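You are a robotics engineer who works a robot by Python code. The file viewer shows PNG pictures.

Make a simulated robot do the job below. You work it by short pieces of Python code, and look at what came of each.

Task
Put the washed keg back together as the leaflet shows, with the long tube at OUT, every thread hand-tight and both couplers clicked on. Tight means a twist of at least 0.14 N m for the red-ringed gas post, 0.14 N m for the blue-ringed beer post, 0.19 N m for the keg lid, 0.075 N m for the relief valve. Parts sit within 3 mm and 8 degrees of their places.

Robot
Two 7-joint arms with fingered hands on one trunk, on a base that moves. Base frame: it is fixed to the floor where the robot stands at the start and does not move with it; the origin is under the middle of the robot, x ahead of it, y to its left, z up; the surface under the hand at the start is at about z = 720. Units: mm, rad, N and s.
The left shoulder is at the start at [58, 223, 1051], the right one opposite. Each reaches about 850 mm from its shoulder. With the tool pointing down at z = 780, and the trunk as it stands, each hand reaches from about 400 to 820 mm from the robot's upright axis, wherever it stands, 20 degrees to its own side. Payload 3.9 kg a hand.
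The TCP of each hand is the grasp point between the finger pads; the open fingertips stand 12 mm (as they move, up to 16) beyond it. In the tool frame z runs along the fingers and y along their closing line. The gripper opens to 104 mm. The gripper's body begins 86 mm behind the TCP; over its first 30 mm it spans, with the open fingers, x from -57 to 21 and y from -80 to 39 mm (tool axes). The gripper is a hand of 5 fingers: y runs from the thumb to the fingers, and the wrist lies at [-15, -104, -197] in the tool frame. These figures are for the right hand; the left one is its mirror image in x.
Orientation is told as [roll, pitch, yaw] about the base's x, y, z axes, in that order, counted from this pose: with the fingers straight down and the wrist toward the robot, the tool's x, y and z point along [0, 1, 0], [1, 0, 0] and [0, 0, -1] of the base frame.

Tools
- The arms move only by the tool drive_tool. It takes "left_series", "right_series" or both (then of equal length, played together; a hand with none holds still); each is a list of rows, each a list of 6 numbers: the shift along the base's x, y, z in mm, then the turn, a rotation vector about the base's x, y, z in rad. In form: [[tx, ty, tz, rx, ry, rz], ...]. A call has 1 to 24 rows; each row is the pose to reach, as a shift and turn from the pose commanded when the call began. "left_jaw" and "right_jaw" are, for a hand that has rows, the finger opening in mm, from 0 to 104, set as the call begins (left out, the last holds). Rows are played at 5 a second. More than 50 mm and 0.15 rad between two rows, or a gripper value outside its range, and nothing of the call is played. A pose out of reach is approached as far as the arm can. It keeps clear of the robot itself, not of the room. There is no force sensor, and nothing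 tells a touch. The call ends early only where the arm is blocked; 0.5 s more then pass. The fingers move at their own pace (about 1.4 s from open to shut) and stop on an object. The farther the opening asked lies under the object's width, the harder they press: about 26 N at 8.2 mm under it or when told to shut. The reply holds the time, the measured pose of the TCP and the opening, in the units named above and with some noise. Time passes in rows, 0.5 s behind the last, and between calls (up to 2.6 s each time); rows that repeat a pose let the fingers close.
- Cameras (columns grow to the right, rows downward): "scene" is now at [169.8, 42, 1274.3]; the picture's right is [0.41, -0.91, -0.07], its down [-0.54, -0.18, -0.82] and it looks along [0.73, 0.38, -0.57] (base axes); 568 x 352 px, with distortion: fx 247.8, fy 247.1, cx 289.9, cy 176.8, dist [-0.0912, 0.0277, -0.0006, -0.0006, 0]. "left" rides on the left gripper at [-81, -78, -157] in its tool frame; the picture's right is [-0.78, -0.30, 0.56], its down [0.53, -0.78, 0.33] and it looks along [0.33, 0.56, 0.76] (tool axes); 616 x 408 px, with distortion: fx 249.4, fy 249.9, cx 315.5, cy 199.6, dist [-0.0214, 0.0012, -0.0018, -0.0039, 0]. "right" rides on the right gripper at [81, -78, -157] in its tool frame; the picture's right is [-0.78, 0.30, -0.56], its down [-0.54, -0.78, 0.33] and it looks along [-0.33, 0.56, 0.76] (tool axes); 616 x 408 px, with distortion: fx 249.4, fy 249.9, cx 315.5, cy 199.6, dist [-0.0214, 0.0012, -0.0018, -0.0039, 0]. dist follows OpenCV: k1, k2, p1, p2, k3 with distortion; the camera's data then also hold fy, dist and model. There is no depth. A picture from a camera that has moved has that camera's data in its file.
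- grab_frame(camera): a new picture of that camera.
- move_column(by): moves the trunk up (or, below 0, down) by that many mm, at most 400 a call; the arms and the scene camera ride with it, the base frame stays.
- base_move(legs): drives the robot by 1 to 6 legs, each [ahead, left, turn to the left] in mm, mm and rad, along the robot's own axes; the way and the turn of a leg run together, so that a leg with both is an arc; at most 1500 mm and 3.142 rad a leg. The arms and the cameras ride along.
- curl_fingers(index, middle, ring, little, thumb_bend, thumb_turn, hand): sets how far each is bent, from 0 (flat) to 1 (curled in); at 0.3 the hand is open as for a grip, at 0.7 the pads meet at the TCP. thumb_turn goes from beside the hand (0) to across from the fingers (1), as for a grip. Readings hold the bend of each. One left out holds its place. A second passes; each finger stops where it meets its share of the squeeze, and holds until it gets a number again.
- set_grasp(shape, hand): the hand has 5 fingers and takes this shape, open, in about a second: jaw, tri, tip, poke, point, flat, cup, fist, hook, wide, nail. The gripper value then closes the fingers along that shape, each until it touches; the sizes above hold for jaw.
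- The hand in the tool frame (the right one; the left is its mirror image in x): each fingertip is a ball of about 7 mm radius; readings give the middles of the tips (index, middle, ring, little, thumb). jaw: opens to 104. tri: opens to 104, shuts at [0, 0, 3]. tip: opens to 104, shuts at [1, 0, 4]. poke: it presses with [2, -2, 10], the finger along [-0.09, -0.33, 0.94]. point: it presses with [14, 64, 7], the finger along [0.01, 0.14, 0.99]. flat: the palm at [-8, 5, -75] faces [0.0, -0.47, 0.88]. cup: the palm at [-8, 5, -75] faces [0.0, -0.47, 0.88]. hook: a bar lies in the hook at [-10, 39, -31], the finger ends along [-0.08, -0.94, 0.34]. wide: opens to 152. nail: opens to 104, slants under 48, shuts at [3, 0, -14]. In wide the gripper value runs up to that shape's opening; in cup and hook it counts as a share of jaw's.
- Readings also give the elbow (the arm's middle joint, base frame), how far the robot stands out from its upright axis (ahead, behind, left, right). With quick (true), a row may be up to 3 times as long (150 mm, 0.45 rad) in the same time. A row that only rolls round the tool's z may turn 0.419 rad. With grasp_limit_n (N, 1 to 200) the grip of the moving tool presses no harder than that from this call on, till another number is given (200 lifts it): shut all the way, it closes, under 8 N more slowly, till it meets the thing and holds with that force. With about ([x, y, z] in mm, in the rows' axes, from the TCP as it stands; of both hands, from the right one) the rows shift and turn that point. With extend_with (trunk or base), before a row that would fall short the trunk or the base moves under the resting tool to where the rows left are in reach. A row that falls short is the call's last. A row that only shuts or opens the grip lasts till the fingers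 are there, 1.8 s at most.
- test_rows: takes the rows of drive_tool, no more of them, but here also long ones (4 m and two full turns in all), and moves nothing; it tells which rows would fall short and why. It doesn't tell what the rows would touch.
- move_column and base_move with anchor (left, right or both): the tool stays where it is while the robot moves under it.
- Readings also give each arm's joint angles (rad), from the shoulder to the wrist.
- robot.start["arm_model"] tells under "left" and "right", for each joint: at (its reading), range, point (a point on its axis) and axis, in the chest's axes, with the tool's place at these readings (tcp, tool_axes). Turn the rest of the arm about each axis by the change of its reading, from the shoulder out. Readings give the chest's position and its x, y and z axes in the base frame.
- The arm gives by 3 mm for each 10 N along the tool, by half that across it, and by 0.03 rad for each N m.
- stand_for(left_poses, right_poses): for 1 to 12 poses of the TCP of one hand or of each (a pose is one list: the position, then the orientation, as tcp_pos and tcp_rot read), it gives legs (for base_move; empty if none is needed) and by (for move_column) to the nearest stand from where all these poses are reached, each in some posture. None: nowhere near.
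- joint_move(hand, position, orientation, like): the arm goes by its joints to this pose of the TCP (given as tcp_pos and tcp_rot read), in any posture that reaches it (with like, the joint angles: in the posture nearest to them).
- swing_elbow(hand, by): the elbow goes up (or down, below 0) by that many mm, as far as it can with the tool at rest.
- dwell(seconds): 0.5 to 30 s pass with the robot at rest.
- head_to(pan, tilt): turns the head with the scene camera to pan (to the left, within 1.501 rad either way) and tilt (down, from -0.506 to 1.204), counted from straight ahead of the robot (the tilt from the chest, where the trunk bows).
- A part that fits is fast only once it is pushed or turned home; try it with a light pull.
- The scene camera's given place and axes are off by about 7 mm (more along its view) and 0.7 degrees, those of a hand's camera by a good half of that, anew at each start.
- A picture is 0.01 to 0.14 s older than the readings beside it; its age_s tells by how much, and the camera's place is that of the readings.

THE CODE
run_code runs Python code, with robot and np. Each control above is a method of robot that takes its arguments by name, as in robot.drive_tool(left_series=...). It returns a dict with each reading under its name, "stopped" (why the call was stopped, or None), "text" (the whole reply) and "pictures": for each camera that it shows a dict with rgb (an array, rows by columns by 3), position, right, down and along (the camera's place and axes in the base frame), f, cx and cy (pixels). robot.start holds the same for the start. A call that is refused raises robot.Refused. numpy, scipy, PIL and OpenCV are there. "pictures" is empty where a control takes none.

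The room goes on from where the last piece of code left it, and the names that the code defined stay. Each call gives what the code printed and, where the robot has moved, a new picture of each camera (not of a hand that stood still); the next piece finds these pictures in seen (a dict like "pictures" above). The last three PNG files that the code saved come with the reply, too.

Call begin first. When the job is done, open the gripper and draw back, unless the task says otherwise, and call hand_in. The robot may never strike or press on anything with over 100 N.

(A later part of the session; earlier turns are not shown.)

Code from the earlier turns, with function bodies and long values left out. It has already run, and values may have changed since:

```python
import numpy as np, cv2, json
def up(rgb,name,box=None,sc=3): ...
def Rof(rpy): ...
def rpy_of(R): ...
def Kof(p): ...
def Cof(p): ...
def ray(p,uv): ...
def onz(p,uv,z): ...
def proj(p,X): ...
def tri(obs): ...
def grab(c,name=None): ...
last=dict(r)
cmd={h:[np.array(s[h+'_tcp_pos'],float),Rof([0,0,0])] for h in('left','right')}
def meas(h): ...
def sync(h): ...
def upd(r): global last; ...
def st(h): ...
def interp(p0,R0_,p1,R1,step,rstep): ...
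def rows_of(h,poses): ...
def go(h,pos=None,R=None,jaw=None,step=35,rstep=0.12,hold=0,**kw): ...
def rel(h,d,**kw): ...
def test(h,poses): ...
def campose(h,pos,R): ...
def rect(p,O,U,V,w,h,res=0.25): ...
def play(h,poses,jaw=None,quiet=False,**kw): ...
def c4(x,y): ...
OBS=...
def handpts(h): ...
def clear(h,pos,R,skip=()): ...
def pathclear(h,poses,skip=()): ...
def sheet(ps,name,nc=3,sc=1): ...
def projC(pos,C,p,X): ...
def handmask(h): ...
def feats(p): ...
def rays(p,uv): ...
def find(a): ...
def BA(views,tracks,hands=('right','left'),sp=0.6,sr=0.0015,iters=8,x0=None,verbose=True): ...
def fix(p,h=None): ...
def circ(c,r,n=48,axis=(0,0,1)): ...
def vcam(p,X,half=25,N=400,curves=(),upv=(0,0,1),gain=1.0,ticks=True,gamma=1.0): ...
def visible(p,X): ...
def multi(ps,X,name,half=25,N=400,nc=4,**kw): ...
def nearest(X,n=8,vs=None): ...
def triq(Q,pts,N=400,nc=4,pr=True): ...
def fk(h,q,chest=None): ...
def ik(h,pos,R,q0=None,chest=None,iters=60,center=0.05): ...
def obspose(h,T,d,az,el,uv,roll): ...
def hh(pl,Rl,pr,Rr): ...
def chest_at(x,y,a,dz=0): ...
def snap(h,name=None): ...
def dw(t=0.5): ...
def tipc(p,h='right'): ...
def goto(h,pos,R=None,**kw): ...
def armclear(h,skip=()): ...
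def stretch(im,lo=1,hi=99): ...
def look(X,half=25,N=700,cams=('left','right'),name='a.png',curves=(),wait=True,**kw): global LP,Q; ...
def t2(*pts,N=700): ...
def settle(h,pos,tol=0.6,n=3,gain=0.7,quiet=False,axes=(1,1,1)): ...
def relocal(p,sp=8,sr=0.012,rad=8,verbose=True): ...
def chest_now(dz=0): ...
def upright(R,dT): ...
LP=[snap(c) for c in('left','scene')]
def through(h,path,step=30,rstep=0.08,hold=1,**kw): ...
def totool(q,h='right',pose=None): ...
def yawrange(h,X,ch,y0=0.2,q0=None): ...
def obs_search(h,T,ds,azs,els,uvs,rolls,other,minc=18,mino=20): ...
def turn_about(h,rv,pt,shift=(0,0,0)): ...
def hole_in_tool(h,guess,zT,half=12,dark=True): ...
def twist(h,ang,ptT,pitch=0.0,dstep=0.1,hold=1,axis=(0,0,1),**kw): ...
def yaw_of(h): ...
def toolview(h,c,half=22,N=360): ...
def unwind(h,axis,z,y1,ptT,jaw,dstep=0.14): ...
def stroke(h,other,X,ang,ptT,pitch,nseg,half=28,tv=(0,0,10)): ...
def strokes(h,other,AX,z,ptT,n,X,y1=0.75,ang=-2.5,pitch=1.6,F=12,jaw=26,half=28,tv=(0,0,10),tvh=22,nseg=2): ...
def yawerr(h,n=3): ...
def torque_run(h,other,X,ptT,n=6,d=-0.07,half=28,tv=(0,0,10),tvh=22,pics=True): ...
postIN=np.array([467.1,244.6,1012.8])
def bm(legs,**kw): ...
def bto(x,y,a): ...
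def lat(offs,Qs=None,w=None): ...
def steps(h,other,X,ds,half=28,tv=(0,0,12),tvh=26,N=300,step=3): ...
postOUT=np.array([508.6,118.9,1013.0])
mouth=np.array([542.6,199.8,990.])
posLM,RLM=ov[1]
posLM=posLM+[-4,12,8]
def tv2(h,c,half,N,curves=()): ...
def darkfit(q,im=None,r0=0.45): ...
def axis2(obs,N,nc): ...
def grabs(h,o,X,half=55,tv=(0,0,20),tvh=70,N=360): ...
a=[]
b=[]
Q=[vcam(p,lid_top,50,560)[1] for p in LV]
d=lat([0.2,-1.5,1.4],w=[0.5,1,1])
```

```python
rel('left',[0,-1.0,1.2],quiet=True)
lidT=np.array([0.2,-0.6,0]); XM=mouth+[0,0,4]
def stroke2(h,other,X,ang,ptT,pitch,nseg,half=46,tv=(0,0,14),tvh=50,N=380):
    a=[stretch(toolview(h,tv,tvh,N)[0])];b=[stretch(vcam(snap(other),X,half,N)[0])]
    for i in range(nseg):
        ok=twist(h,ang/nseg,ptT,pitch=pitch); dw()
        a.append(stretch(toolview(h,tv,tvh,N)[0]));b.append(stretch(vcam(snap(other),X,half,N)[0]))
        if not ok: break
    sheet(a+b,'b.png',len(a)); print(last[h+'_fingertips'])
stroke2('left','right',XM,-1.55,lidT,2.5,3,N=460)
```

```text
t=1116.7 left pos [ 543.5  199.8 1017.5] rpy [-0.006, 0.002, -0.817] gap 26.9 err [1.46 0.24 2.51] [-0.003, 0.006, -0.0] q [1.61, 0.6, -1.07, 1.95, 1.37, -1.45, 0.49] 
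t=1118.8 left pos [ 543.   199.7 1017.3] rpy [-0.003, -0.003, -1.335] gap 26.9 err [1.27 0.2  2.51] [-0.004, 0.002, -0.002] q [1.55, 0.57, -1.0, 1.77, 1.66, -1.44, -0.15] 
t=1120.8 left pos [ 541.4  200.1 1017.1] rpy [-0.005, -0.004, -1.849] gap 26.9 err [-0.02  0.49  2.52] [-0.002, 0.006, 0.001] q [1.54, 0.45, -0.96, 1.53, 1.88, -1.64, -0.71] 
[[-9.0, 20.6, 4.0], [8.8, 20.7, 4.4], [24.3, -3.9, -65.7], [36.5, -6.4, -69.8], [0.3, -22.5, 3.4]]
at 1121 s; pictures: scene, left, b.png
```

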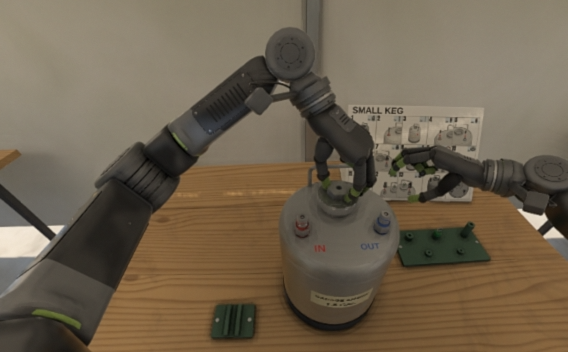

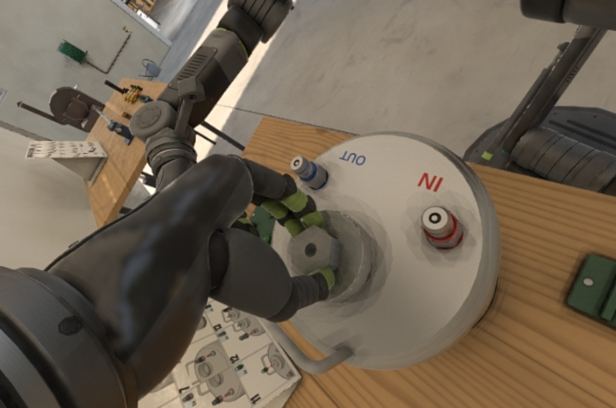

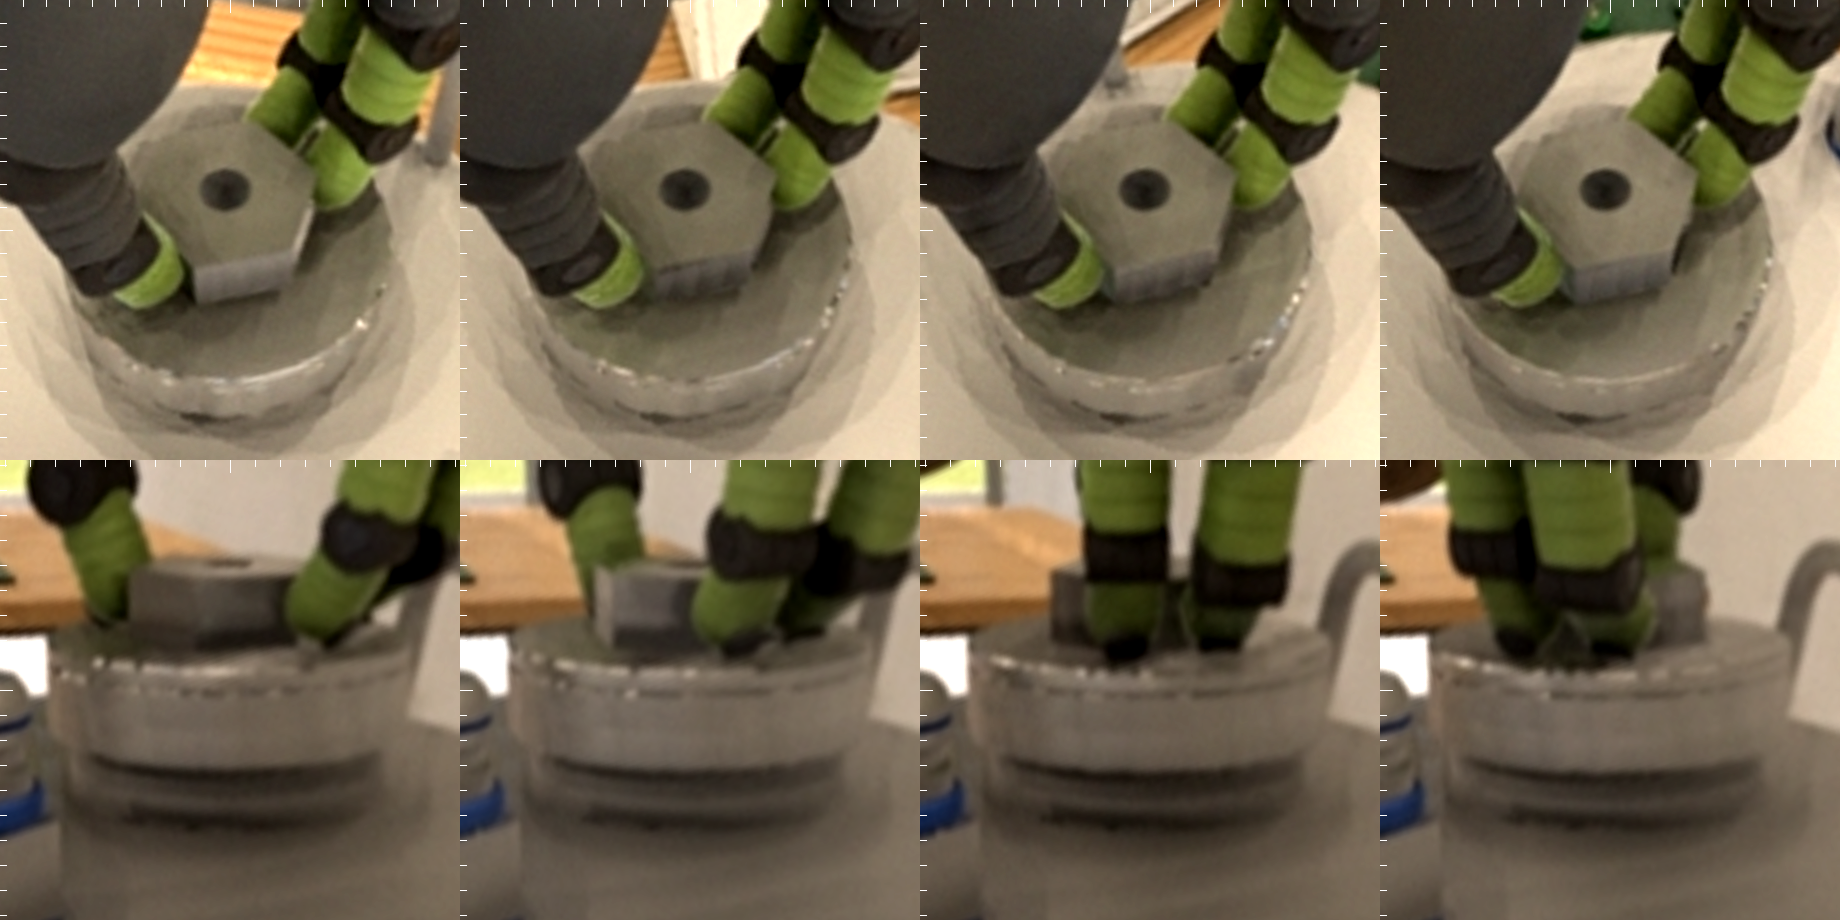

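```python
AMo=np.array([542.0,199.8])
def mstroke(h,AXx,z,y1,ang,ptT,pitch,F,jaw,seg=0.26,lim=0.009,other='right',X=None,half=46,tv=(0,0,14),tvh=50,N=320):
    unwind(h,AXx,z,y1,ptT,jaw)
    go(h,jaw=0,hold=7,grasp_limit_n=F,quiet=True); g=last[h+'_finger_gap']; e=meas(h)[0]-cmd[h][0]
    a.append(stretch(toolview(h,tv,tvh,N)[0]));b.append(stretch(vcam(snap(other),X,half,N)[0]))
    n=int(round(abs(ang)/seg)); es=[]; hit=False
    for i in range(n):
        ok=twist(h,ang/n,ptT,pitch=pitch,dstep=0.09,quiet=True); es.append(yawerr(h,1))
        if es[-1]>lim: es[-1]=yawerr(h,2)
        if es[-1]>lim or not ok: hit=True; break
    dw(); a.append(stretch(toolview(h,tv,tvh,N)[0]));b.append(stretch(vcam(snap(other),X,half,N)[0]))
    print('grip',g,e,'yawerr',np.round(np.array(es)*1000,1).tolist(),'end',meas(h)[0],round(yaw_of(h),3),last[h+'_finger_gap'])
    return z+pitch*(ang/n*len(es))/(2*np.pi),hit
a=[];b=[]; z=1016.3
for k in range(2):
    z,hit=mstroke('left',AMo,z,0.244,-2.094,lidT,2.5,14,48,X=XM)
    if hit: break
sheet(a+b,'b.png',len(a)); print(z,hit)
```

```text
grip 26.2 [1.07 0.65 0.8 ] yawerr [1.7, -4.5, -1.7, -4.0, -2.3, -6.5, -5.8, -7.0] end [ 540.9  199.5 1017.5] -1.857 27.4
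grip 28.6 [-0.43 -0.75  0.73] yawerr [0.8, 0.5, -4.7, -2.0, -3.3, 0.5, -5.7, 1.0] end [ 539.9  198.5 1015. ] -1.849 26.9
1014.6336477458278 False
at 1156 s; pictures: scene, b.png
```

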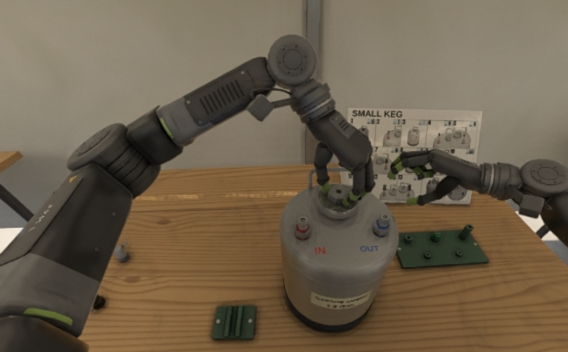

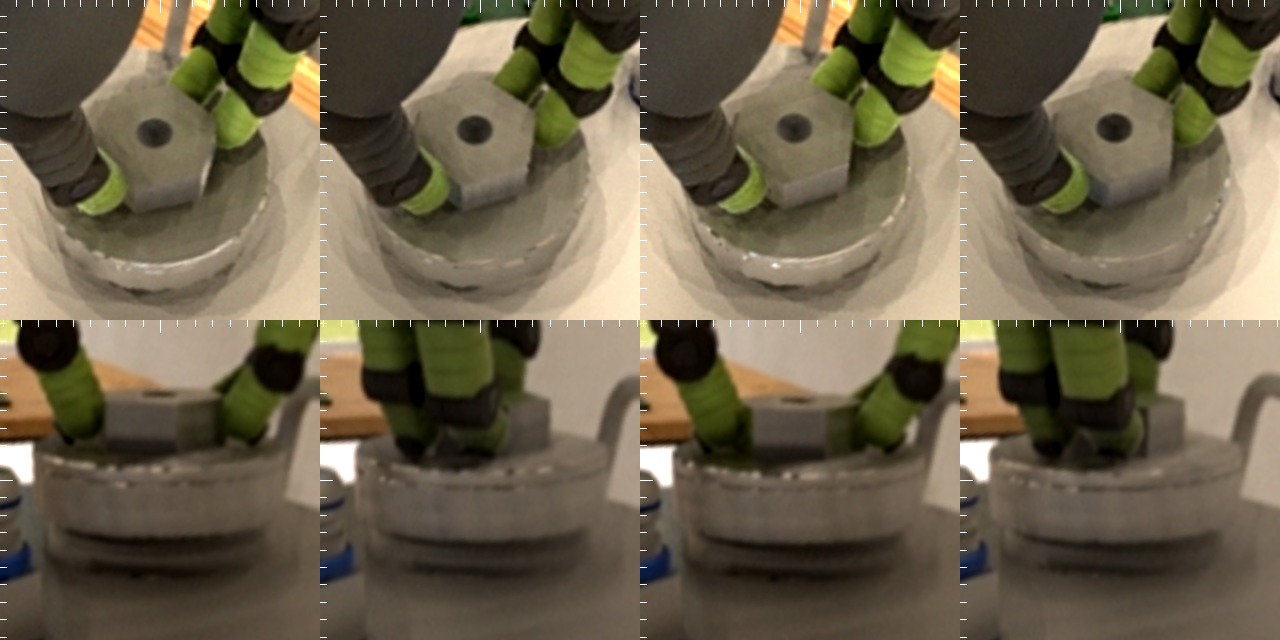

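```python
def hexang(h,ztop,AF=34.,guess=(0,0)):
    zT=meas(h)[0][2]-ztop
    c,_=hole_in_tool(h,list(guess),zT,half=18)
    im,q=toolview(h,c,32,480); g=cv2.GaussianBlur(q['rgb'].astype(np.float32).sum(2),(0,0),2)
    def samp(P_):
        uv=proj(q,P_); return cv2.remap(g,uv[None,:,0].astype(np.float32),uv[None,:,1].astype(np.float32),cv2.INTER_LINEAR)[0]
    best=[]
    for t in np.radians(np.arange(-30,30,1.)):
        s=0
        for k in range(6):
            n=np.array([np.sin(t+k*np.pi/3),np.cos(t+k*np.pi/3),0]); u=np.array([n[1],-n[0],0]); L=c+n*AF/2+np.outer(np.linspace(-.25,.25,15)*AF,u)
            s+=abs(np.median(samp(L+n*0.7)-samp(L-n*0.7)))**0.5
        best.append(s)
    t=np.radians(np.arange(-30,30,1.))[int(np.argmax(best))]
    Rm=meas(h)[1]; n=Rm@[np.sin(t),np.cos(t),0]
    return np.arctan2(n[1],n[0]),np.degrees(t),c
go('left',jaw=48,hold=3,quiet=True); dw()
phi,t,c=hexang('left',1017); print(phi,t,c,yaw_of('left'))
a=[];b=[]
for k in range(3):
    y1=phi+np.pi/3*np.floor((0.72-phi)/(np.pi/3)); y1+=0.03
    ang=max(-1.85-y1,-2.5); print('y1',y1,ang)
    z,hit=mstroke('left',AMo,z,y1,ang,lidT,2.5,14,48,X=XM)
    if hit: break
    go('left',jaw=48,hold=3,quiet=True); dw(); phi,t,c=hexang('left',z+2); print(phi,t,c)
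sheet(a+b,'b.png',len(a)); print(z,hit)
```

```text
-1.6395637893414783 12.000000000000002 [-0.19 -1.27 -2.2 ] -1.849
y1 0.484831313051717 -2.3348313130517173
grip 28.2 [ 2.08 -1.1   0.37] yawerr [-0.4, -2.0, -3.6, -4.1, -3.7, 2.7, 4.1, -3.4, -2.0] end [ 540.4  199.4 1014.7] -1.853 27.8
-1.8006427368882187 3.0000000000000004 [-0.35 -1.12 -1.6 ]
y1 0.32375236550497655 -2.173752365504977
grip 28.9 [ 0.37 -1.6   0.8 ] yawerr [-3.0, 0.7, 0.4, -2.9, 3.8, -2.4, -0.7, -5.0] end [ 540.5  199.5 1013.8] -1.855 29.2
-1.8559999999999999 0.0 [ 0.06 -1.94 -1.64]
y1 0.2683951023931954 -2.1183951023931957
grip 27.8 [-0.63 -1.37  1.76] yawerr [-1.6, 0.2, -4.0, -3.2, -5.4, -3.6, 1.2, -3.0] end [ 541.   197.7 1013.3] -1.853 26.7
-1.8529999999999998 0.0 [ 0.27 -1.71  0.6 ]
1011.9968566689447 False
at 1216 s; pictures: scene, left, b.png
```

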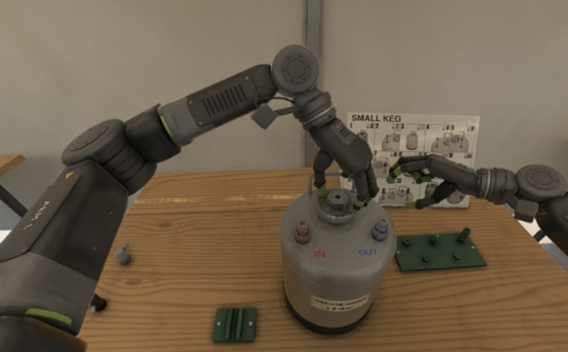

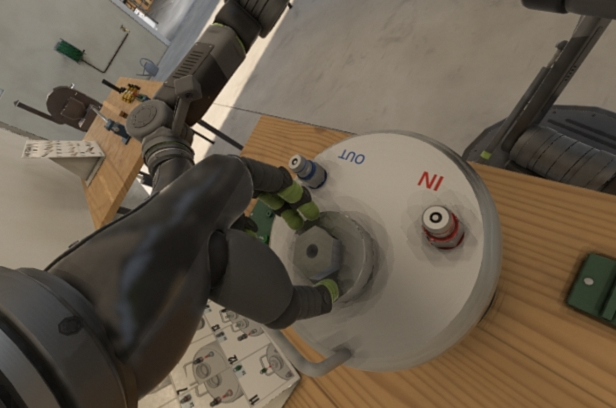

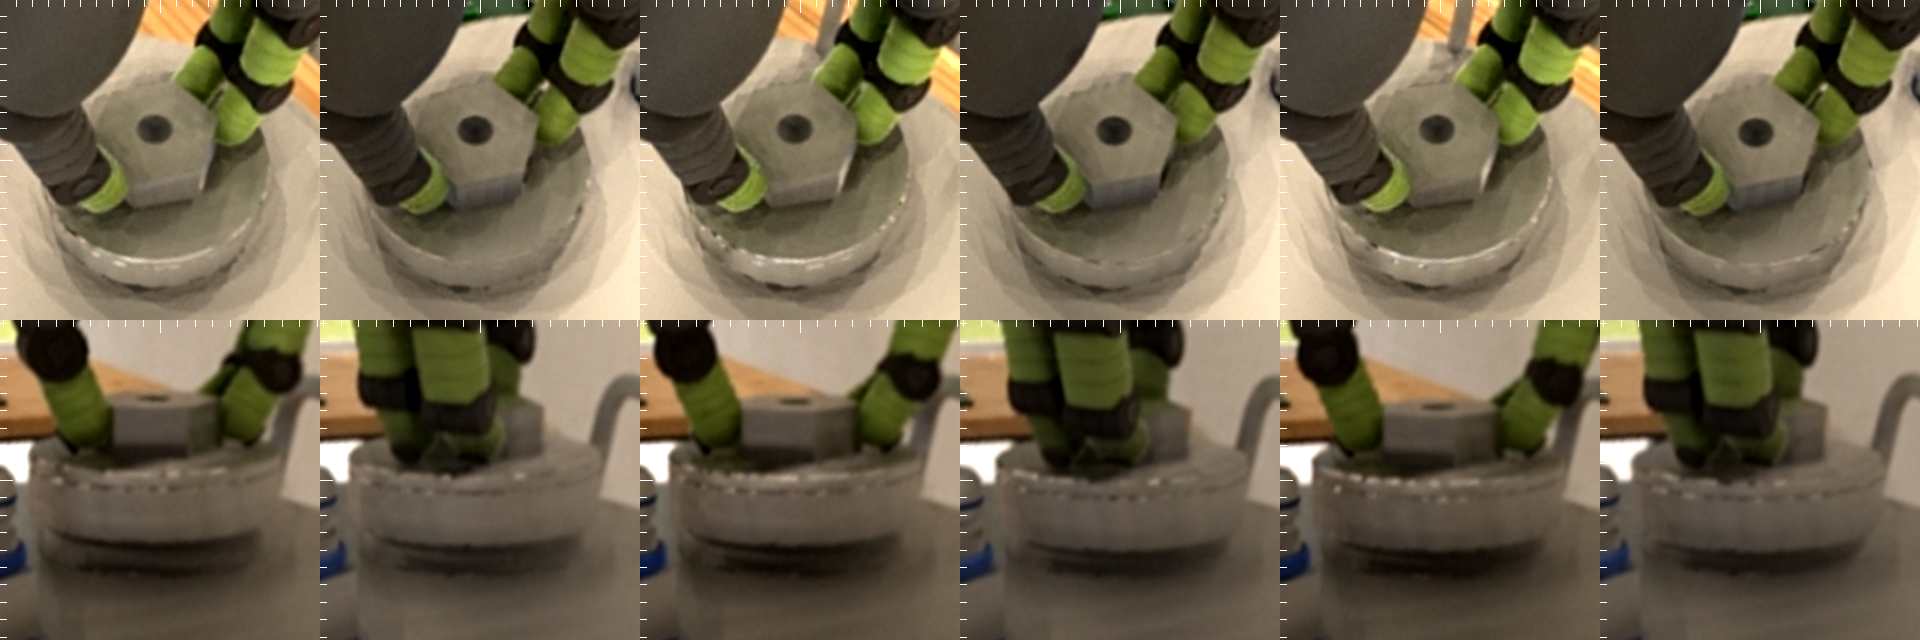

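```python
a=[];b=[]; z=1013.0; AMo=np.array([541.8,199.4]); lidT=np.array([0.1,-1.0,0])
for k in range(3):
    y1=phi+np.pi/3*np.floor((0.72-phi)/(np.pi/3)); y1+=0.03
    ang=max(-1.85-y1,-2.5); print('y1',y1,ang)
    z,hit=mstroke('left',AMo,z,y1,ang,lidT,2.0,14,48,X=XM,lim=0.007)
    if hit: break
    go('left',jaw=48,hold=3,quiet=True); dw(); phi,t,c=hexang('left',z+2); print(phi,t,c)
sheet(a+b,'b.png',len(a)); print(z,hit,last['chest position'])
```

```text
y1 0.27139510239319553 -2.121395102393196
grip 27.9 [ 0.91 -0.17  1.9 ] yawerr [-3.2, -5.0, -4.9, -2.7, 1.5, 1.7, -4.2, -0.0] end [ 541.9  197.5 1013.5] -1.849 27.2
-1.8664528176311423 -1.0 [-0.8  -2.51 -1.02]
y1 0.25794228476205294 -2.107942284762053
grip 29.5 [ 0.61 -0.96  0.08] yawerr [0.6, -3.0, -3.5, -6.0, -4.5, -5.0, -5.5, 2.0] end [ 541.7  199.2 1012.2] -1.848 27.6
-1.848 0.0 [-0.79 -3.01 -1.45]
y1 0.2763951023931952 -2.1263951023931953
grip 28.3 [ 0.51 -2.38 -0.35] yawerr [-3.6, 1.2, -2.0, -1.2, -3.4, -3.6, -2.8, -5.0] end [ 541.4  199.4 1011.2] -1.853 28.1
-1.6620161235680206 11.0 [-0.43 -3.52 -0.98]
1010.9769075146372 False [83.1, 153.5, 1106.7]
at 1274 s; pictures: scene, b.png
```

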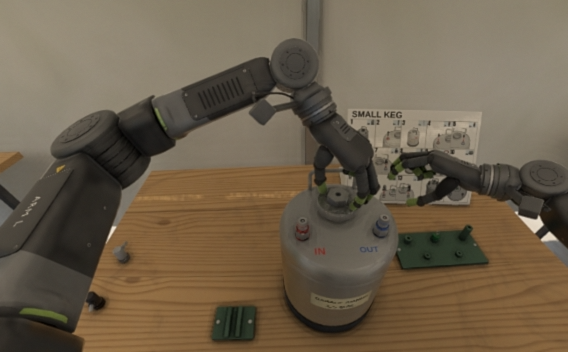

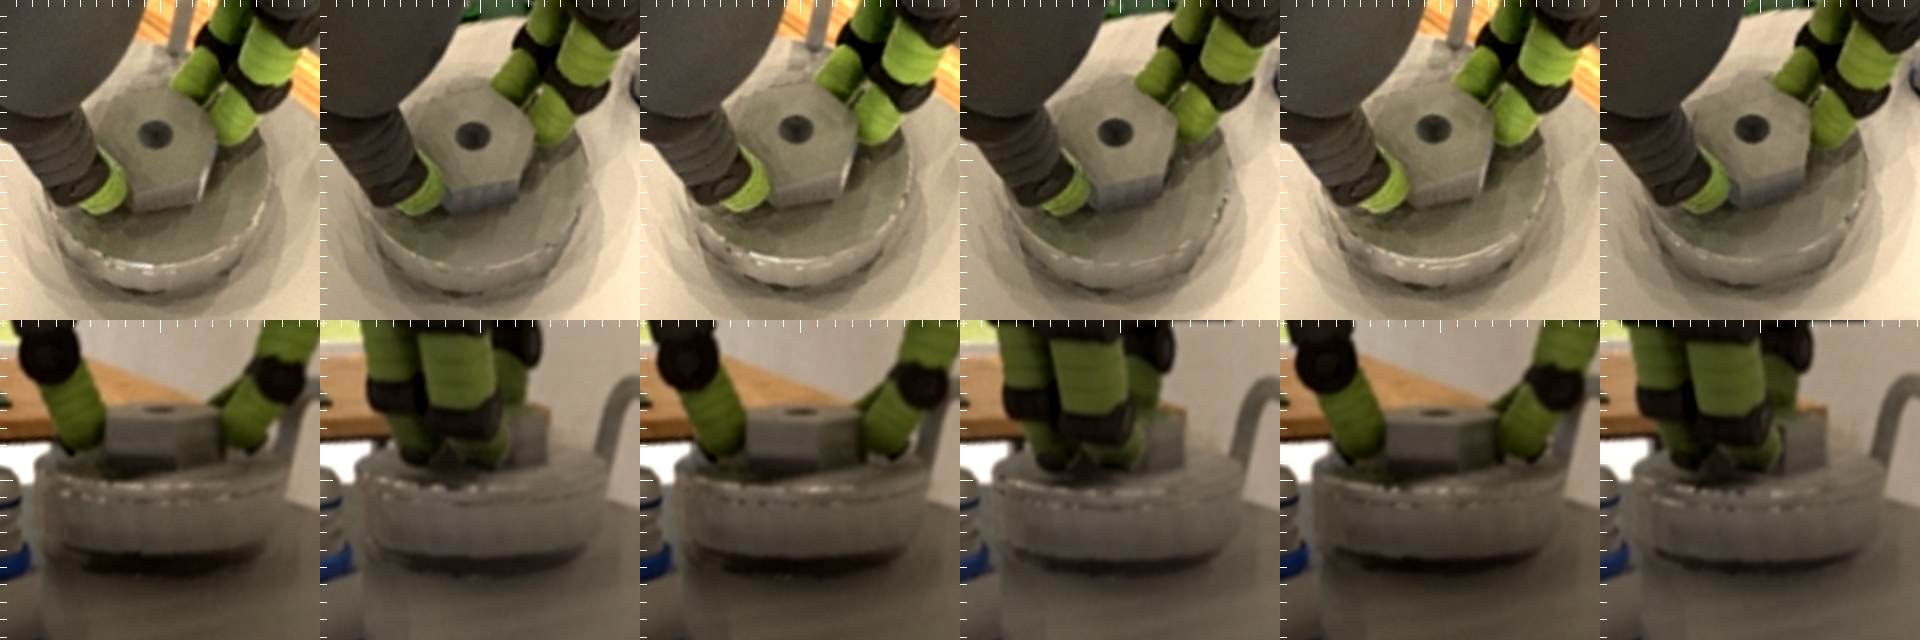

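```python
look(mouth+[0,0,22],30,500,cams=('left','right','scene'),name='a.png'); QA_=Q
QI=[vcam(p,postIN,20,300)[1] for p in LP]; QO=[vcam(p,postOUT,20,300)[1] for p in LP]
sheet([stretch(vcam(p,X_,20,300)[0]) for X_ in (postIN,postOUT) for p in LP],'b.png',3)
```

```text
at 1275 s; pictures: scene, a.png, b.png
```

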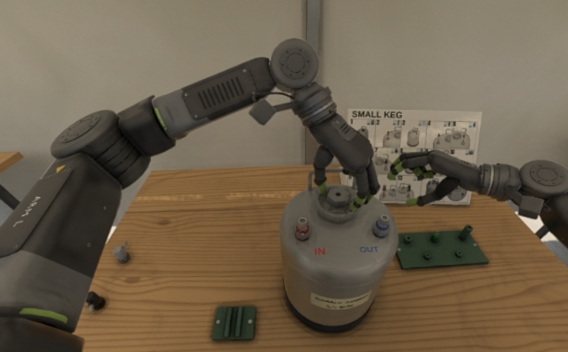

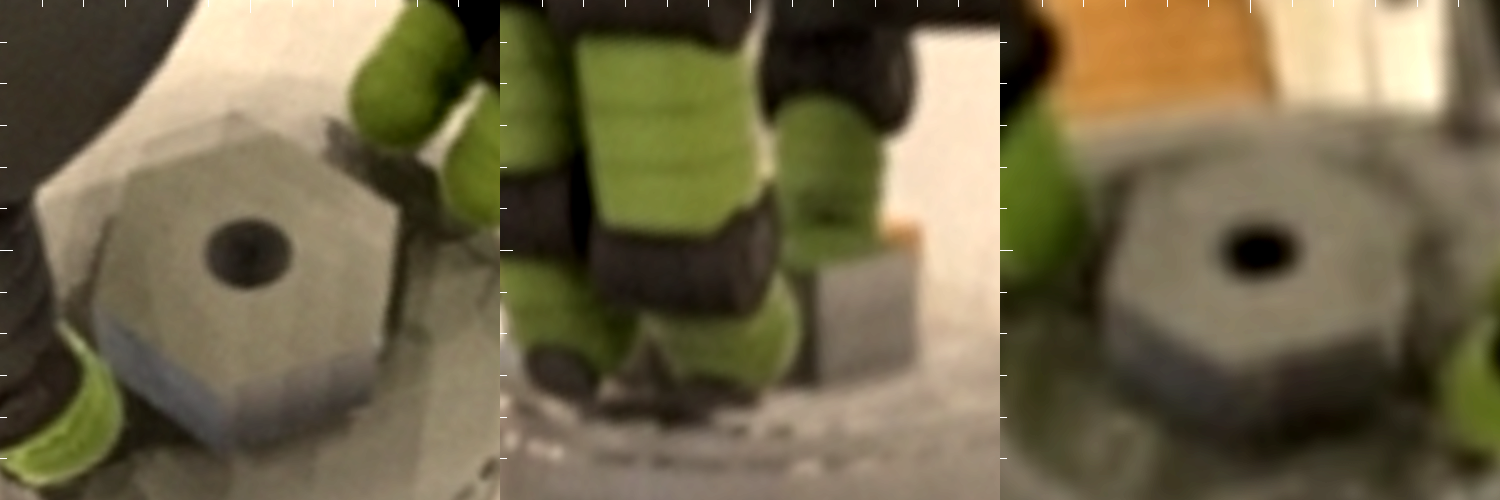

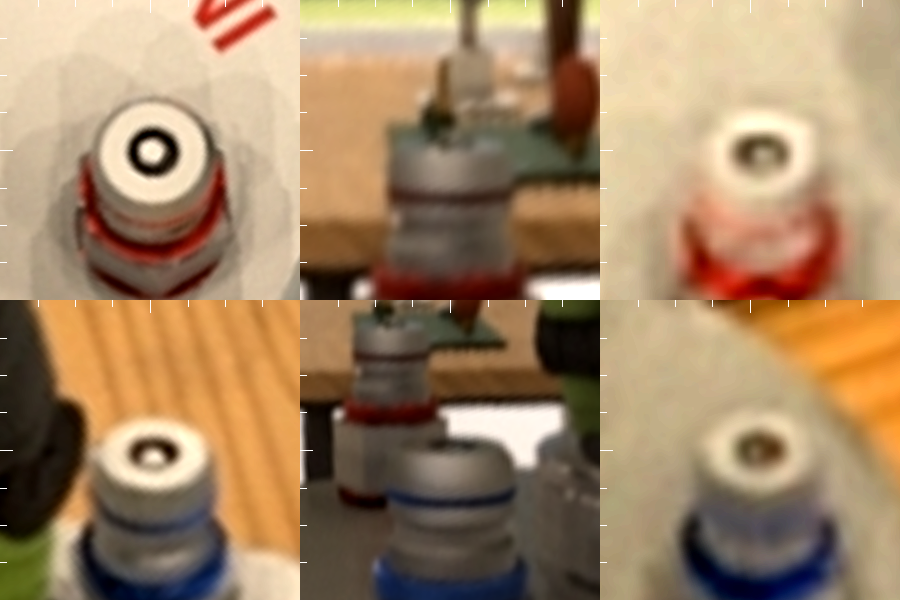

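```python
AMo=np.array([542.3,200.2]); a=[];b=[]
y1=phi+np.pi/3*np.floor((0.2-phi)/(np.pi/3))+0.03; print(y1)
z,hit=mstroke('left',AMo,1010.8,y1,-1.2,lidT,2.0,18,48,X=XM,lim=0.008,seg=0.1,N=480)
sheet(a+b,'b.png',len(a)); print(z,hit,hexang('left',1011.5))
```

```text
-0.584818572371423
grip 26.6 [ 0.32 -0.06  0.4 ] yawerr [-1.2, -0.2, 2.8, -1.2, 0.8, -4.2, 1.8, -2.2, 2.8, -5.2, -0.2, -2.2] end [ 543.5  197.6 1011.1] -1.786 27.3
1010.4180281365794 False (np.float64(-1.8209058173325896), np.float64(-2.0), array([ 0.25, -2.16, -0.4 ]))
at 1291 s; pictures: scene, left, b.png
```

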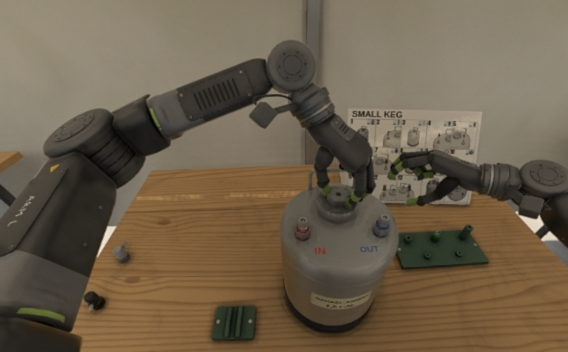

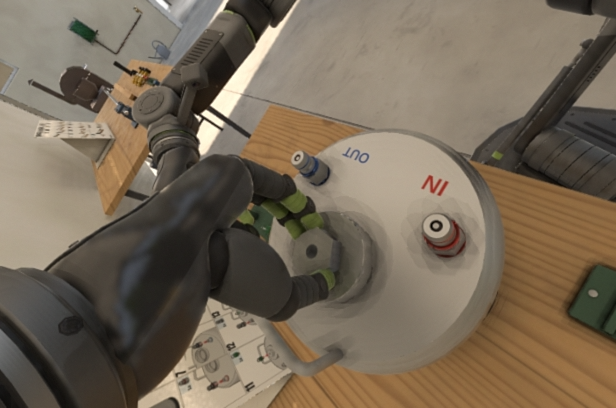

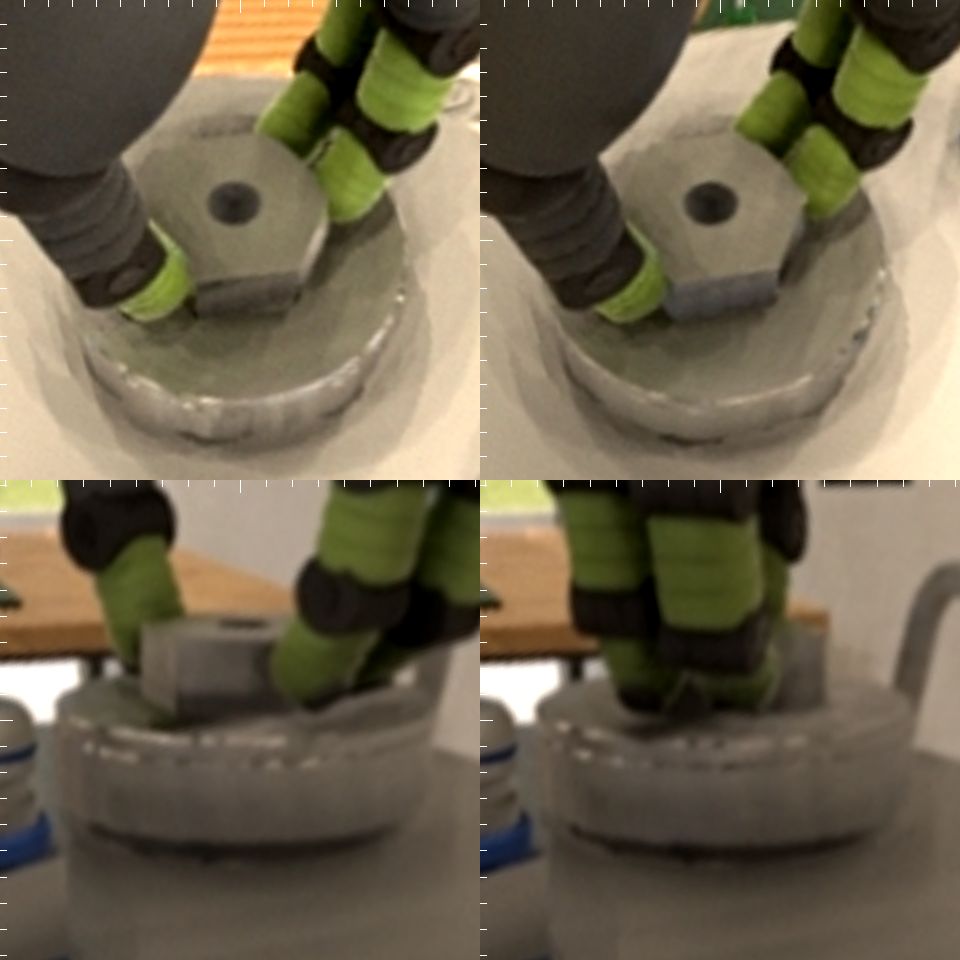

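```python
phi=-1.82; a=[];b=[]
for k in range(2):
    y1=phi+np.pi/3*np.floor((0.72-phi)/(np.pi/3)); y1+=0.03
    ang=max(-1.85-y1,-2.5); print('y1',y1,ang)
    z,hit=mstroke('left',AMo,z,y1,ang,lidT,2.0,17,48,X=XM,lim=0.008,seg=0.13,N=420)
    if hit: break
    go('left',jaw=48,hold=3,quiet=True); dw(); phi,t,c=hexang('left',z+1); print(phi,t,c)
sheet(a+b,'b.png',len(a)); print(z,hit)
```

```text
y1 0.3043951023931952 -2.1543951023931953
grip 28.1 [ 0.62 -1.7   0.18] yawerr [-1.7, -0.9, -3.2, 2.5, 0.2, -2.0, 4.7, 3.4, 1.2, 5.9, 15.1] end [ 541.3  196.5 1010.9] -1.073 26.6
1009.9742976743315 True
at 1310 s; pictures: scene, left, b.png
```

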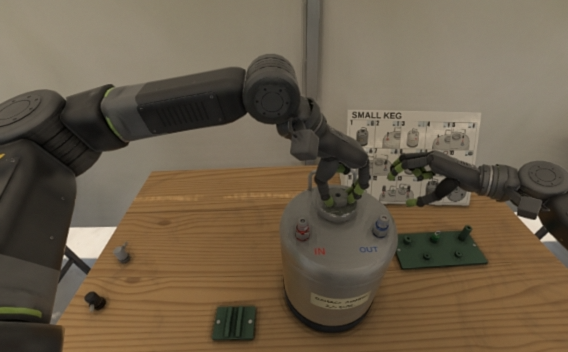

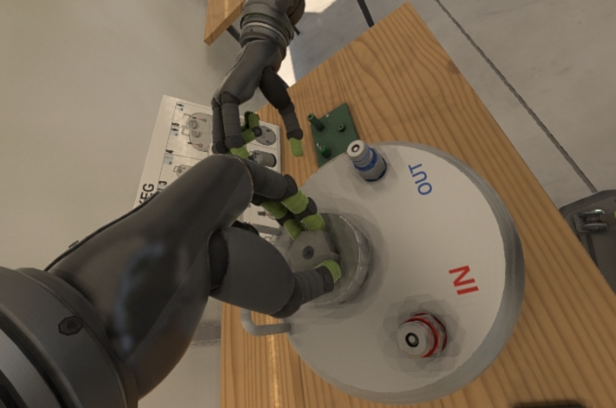

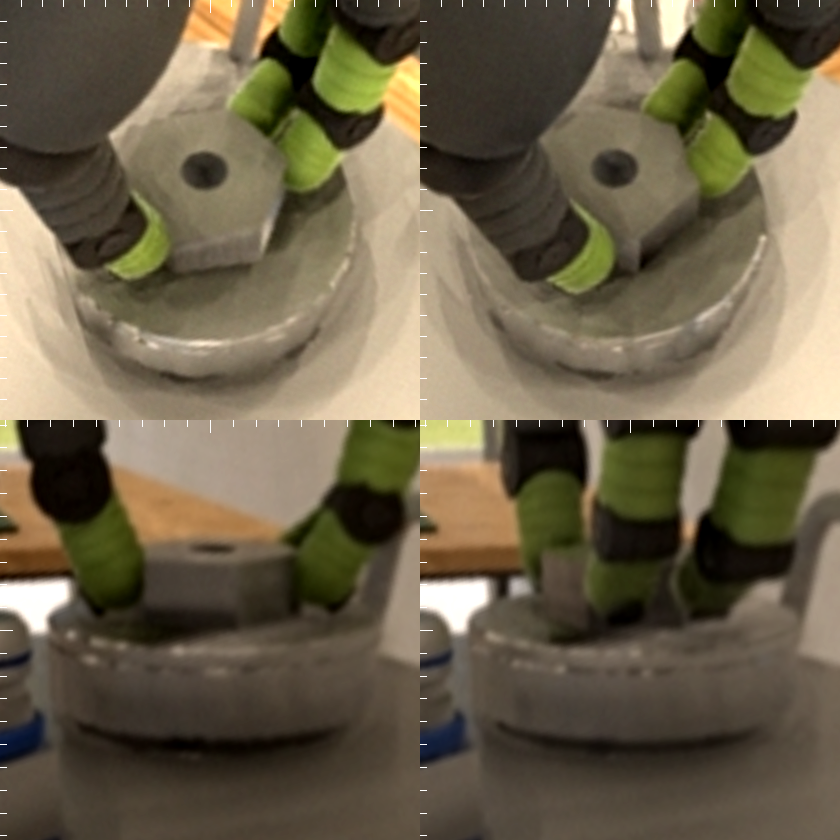

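```python
print(last['left_fingertips'])
go('left',jaw=50,hold=4,quiet=True); dw(); phi,t,c=hexang('left',1010.7); print(phi,t,c)
y1=phi+np.pi/3*np.floor((-0.1-phi)/(np.pi/3))+0.05; print(y1)
unwind('left',AMo,1010,y1,lidT,48); dw(); print(hexang('left',1010.7))
go('left',jaw=0,hold=7,grasp_limit_n=22); e0=yawerr('left',3); print(e0*1000)
es=[];hs=[]
for i in range(6):
    twist('left',-0.06,lidT,dstep=0.04,hold=2,quiet=True); es.append(yawerr('left',2)); hs.append(hexang('left',1010.7)[0])
    if es[-1]-e0>0.014: break
print(np.round(np.array(es)*1000,1),np.round(np.degrees(hs)%60,1),np.degrees(phi)%60); st('left'); print(last['left_fingertips'])
```

```text
[[-8.9, 16.9, 3.3], [8.8, 20.1, 4.7], [25.5, -4.5, -65.1], [37.5, -5.9, -69.7], [-6.6, -21.0, 2.7]]
-1.5138648319131638 -24.000000000000004 [ 1.4  -0.72  2.2 ]
-0.41666728071656617
(np.float64(-0.4908128771358396), np.float64(-4.0), array([ 2.02, -0.93,  1.1 ]))
t=1319.2 left pos [ 542.8  197.4 1009.7] rpy [-0.003, -0.001, -0.421] gap 26.9 err [-0.37 -2.3  -0.3 ] [-0.003, 0.0, -0.004] q [2.1, 0.62, -1.69, 2.03, 1.37, -1.19, 1.09] 
-4.334215672832661
[ 0.7  2.7 -4.3 -2.3  4.7  4.7] [30.8 38.5 37.6 34.2 33.2 27.8] 33.26193437809394
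t=1329.1 left pos [ 540.4  197.2 1010.3] rpy [-0.008, 0.005, -0.772] gap 25.2 err [-2.54 -2.23  0.3 ] [-0.002, 0.009, 0.005] q [2.01, 0.68, -1.64, 1.97, 1.53, -1.05, 0.6] 
[[-9.3, 16.8, 2.8], [8.2, 20.5, 4.2], [24.3, -5.2, -64.9], [36.2, -5.1, -70.6], [-2.0, -21.9, 3.8]]
at 1329 s; pictures: scene, left
```

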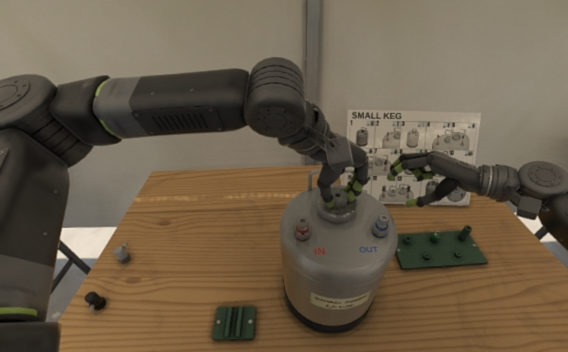

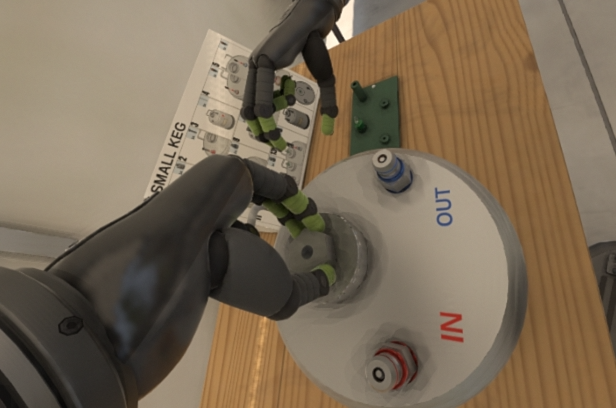

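```python
es=[];a=[];b=[]
grabs('left','right',XM+[0,0,10],half=40,tv=(0,0,5),tvh=35,N=380)
for i in range(4):
    twist('left',-0.05,lidT,dstep=0.04,hold=2,quiet=True); es.append(yawerr('left',2)); grabs('left','right',XM+[0,0,10],half=40,tv=(0,0,5),tvh=35,N=380)
    if es[-1]>0.013: break
print(np.round(np.array(es)*1000,1)); st('left'); print(last['left_fingertips']); sheet(a+b,'b.png',len(a))
```

```text
[ 6.7  7.2 12.7 15.7]
t=1337.4 left pos [ 540.3  197.7 1010.6] rpy [-0.01, 0.001, -0.961] gap 25.2 err [-2.48 -1.62  0.6 ] [-0.005, 0.009, 0.016] q [1.96, 0.69, -1.59, 1.91, 1.66, -1.03, 0.31] 
[[-10.1, 16.8, 2.8], [7.5, 21.2, 3.7], [24.3, -5.2, -64.9], [36.2, -5.1, -70.6], [-4.6, -21.2, 3.0]]
at 1337 s; pictures: scene, left, b.png
```

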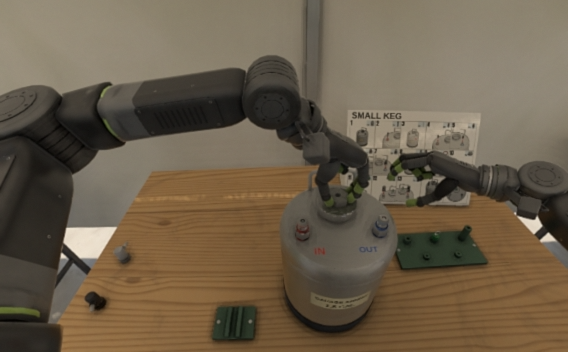

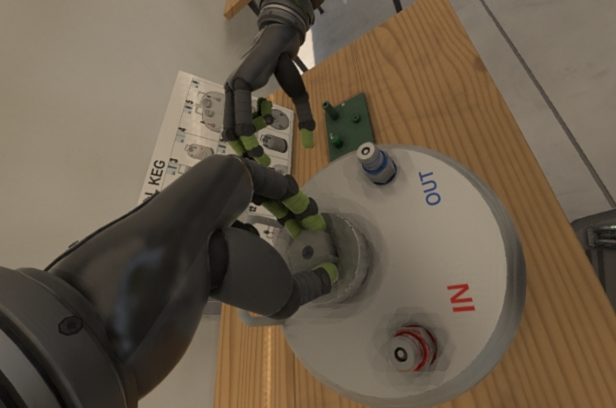

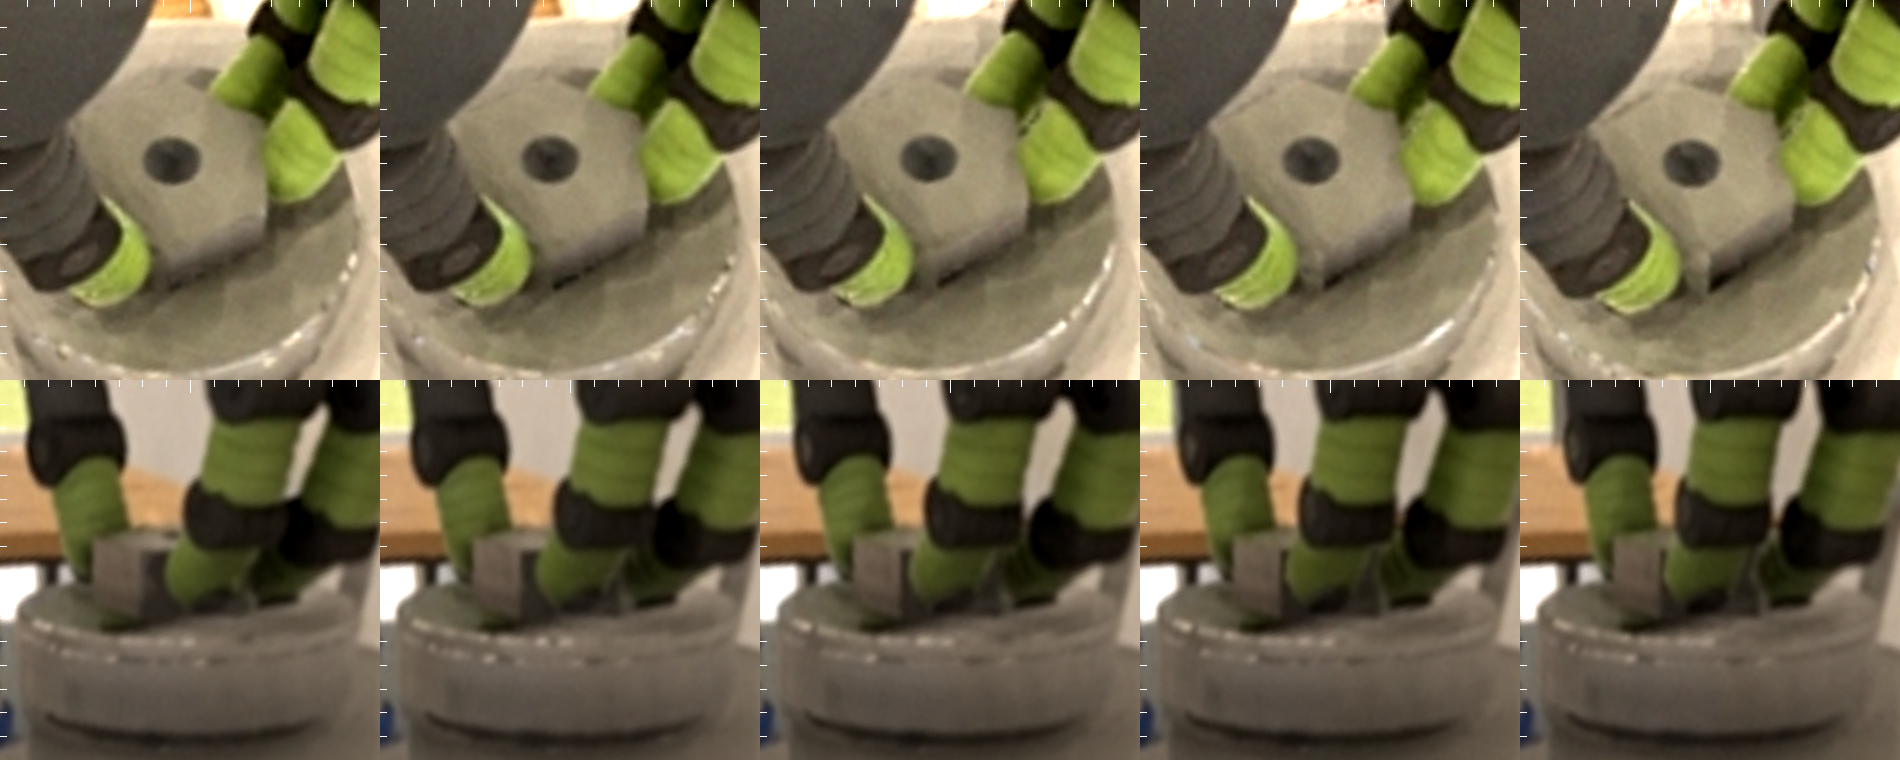

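```python
go('left',jaw=52,hold=5,grasp_limit_n=12); rel('left',[0,0,60],step=15); dw()
look(mouth+[0,0,20],45,500,cams=('left','right','scene'))
OBS['lidon']=(542.5,200,36,1012)
pl_=[([570,370,1080],[0,-0.2,-1.0]),(posLM+[0,25,35],RLM),(posLM+[0,0,18],RLM)]
print(pathclear('left',pl_)); r=test('left',pl_)
if 'every row' in r['text']: through('left',pl_)
print(t2((250,250),(750,250),(1250,250),N=500))
```

```text
t=1339.8 left pos [ 542.2  198.6 1011.7] rpy [-0.007, 0.001, -0.975] gap 51.5 err [-0.58 -0.72  1.7 ] [-0.003, 0.006, 0.002] q [1.96, 0.7, -1.58, 1.91, 1.67, -1.03, 0.29] 
t=1341.1 left pos [ 543.1  197.7 1071.5] rpy [-0.007, 0.002, -0.979] gap 51.5 err [ 0.32 -1.62  1.5 ] [-0.002, 0.007, -0.002] q [2.04, 0.67, -1.52, 1.83, 1.78, -1.13, 0.25] 
[(39.6, 'handle3'), (52.8, 'handle1'), (30.5, 'handle1')]
every row is in reach
left fingertips at the last pose, as now bent (base frame): [[616.0, 306.0, 1020.0], [631.0, 314.0, 1016.0], [621.0, 381.0, 1043.0], [629.0, 391.0, 1046.0], [589.0, 358.0, 987.0]]
t=1345.8 left pos [ 605.5  336.4 1006.4] rpy [-0.263, -0.5, -0.943] gap 51.5 err [-0.53 -0.13  2.29] [-0.004, 0.002, -0.004] q [1.52, 1.1, -1.32, 1.66, 2.36, -0.8, -0.69] 
[ 542.6  199.8 1010. ] [0. 0. 0.]
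[ 542.6  199.8 1010. ]
at 1346 s; pictures: scene, left, a.png
```

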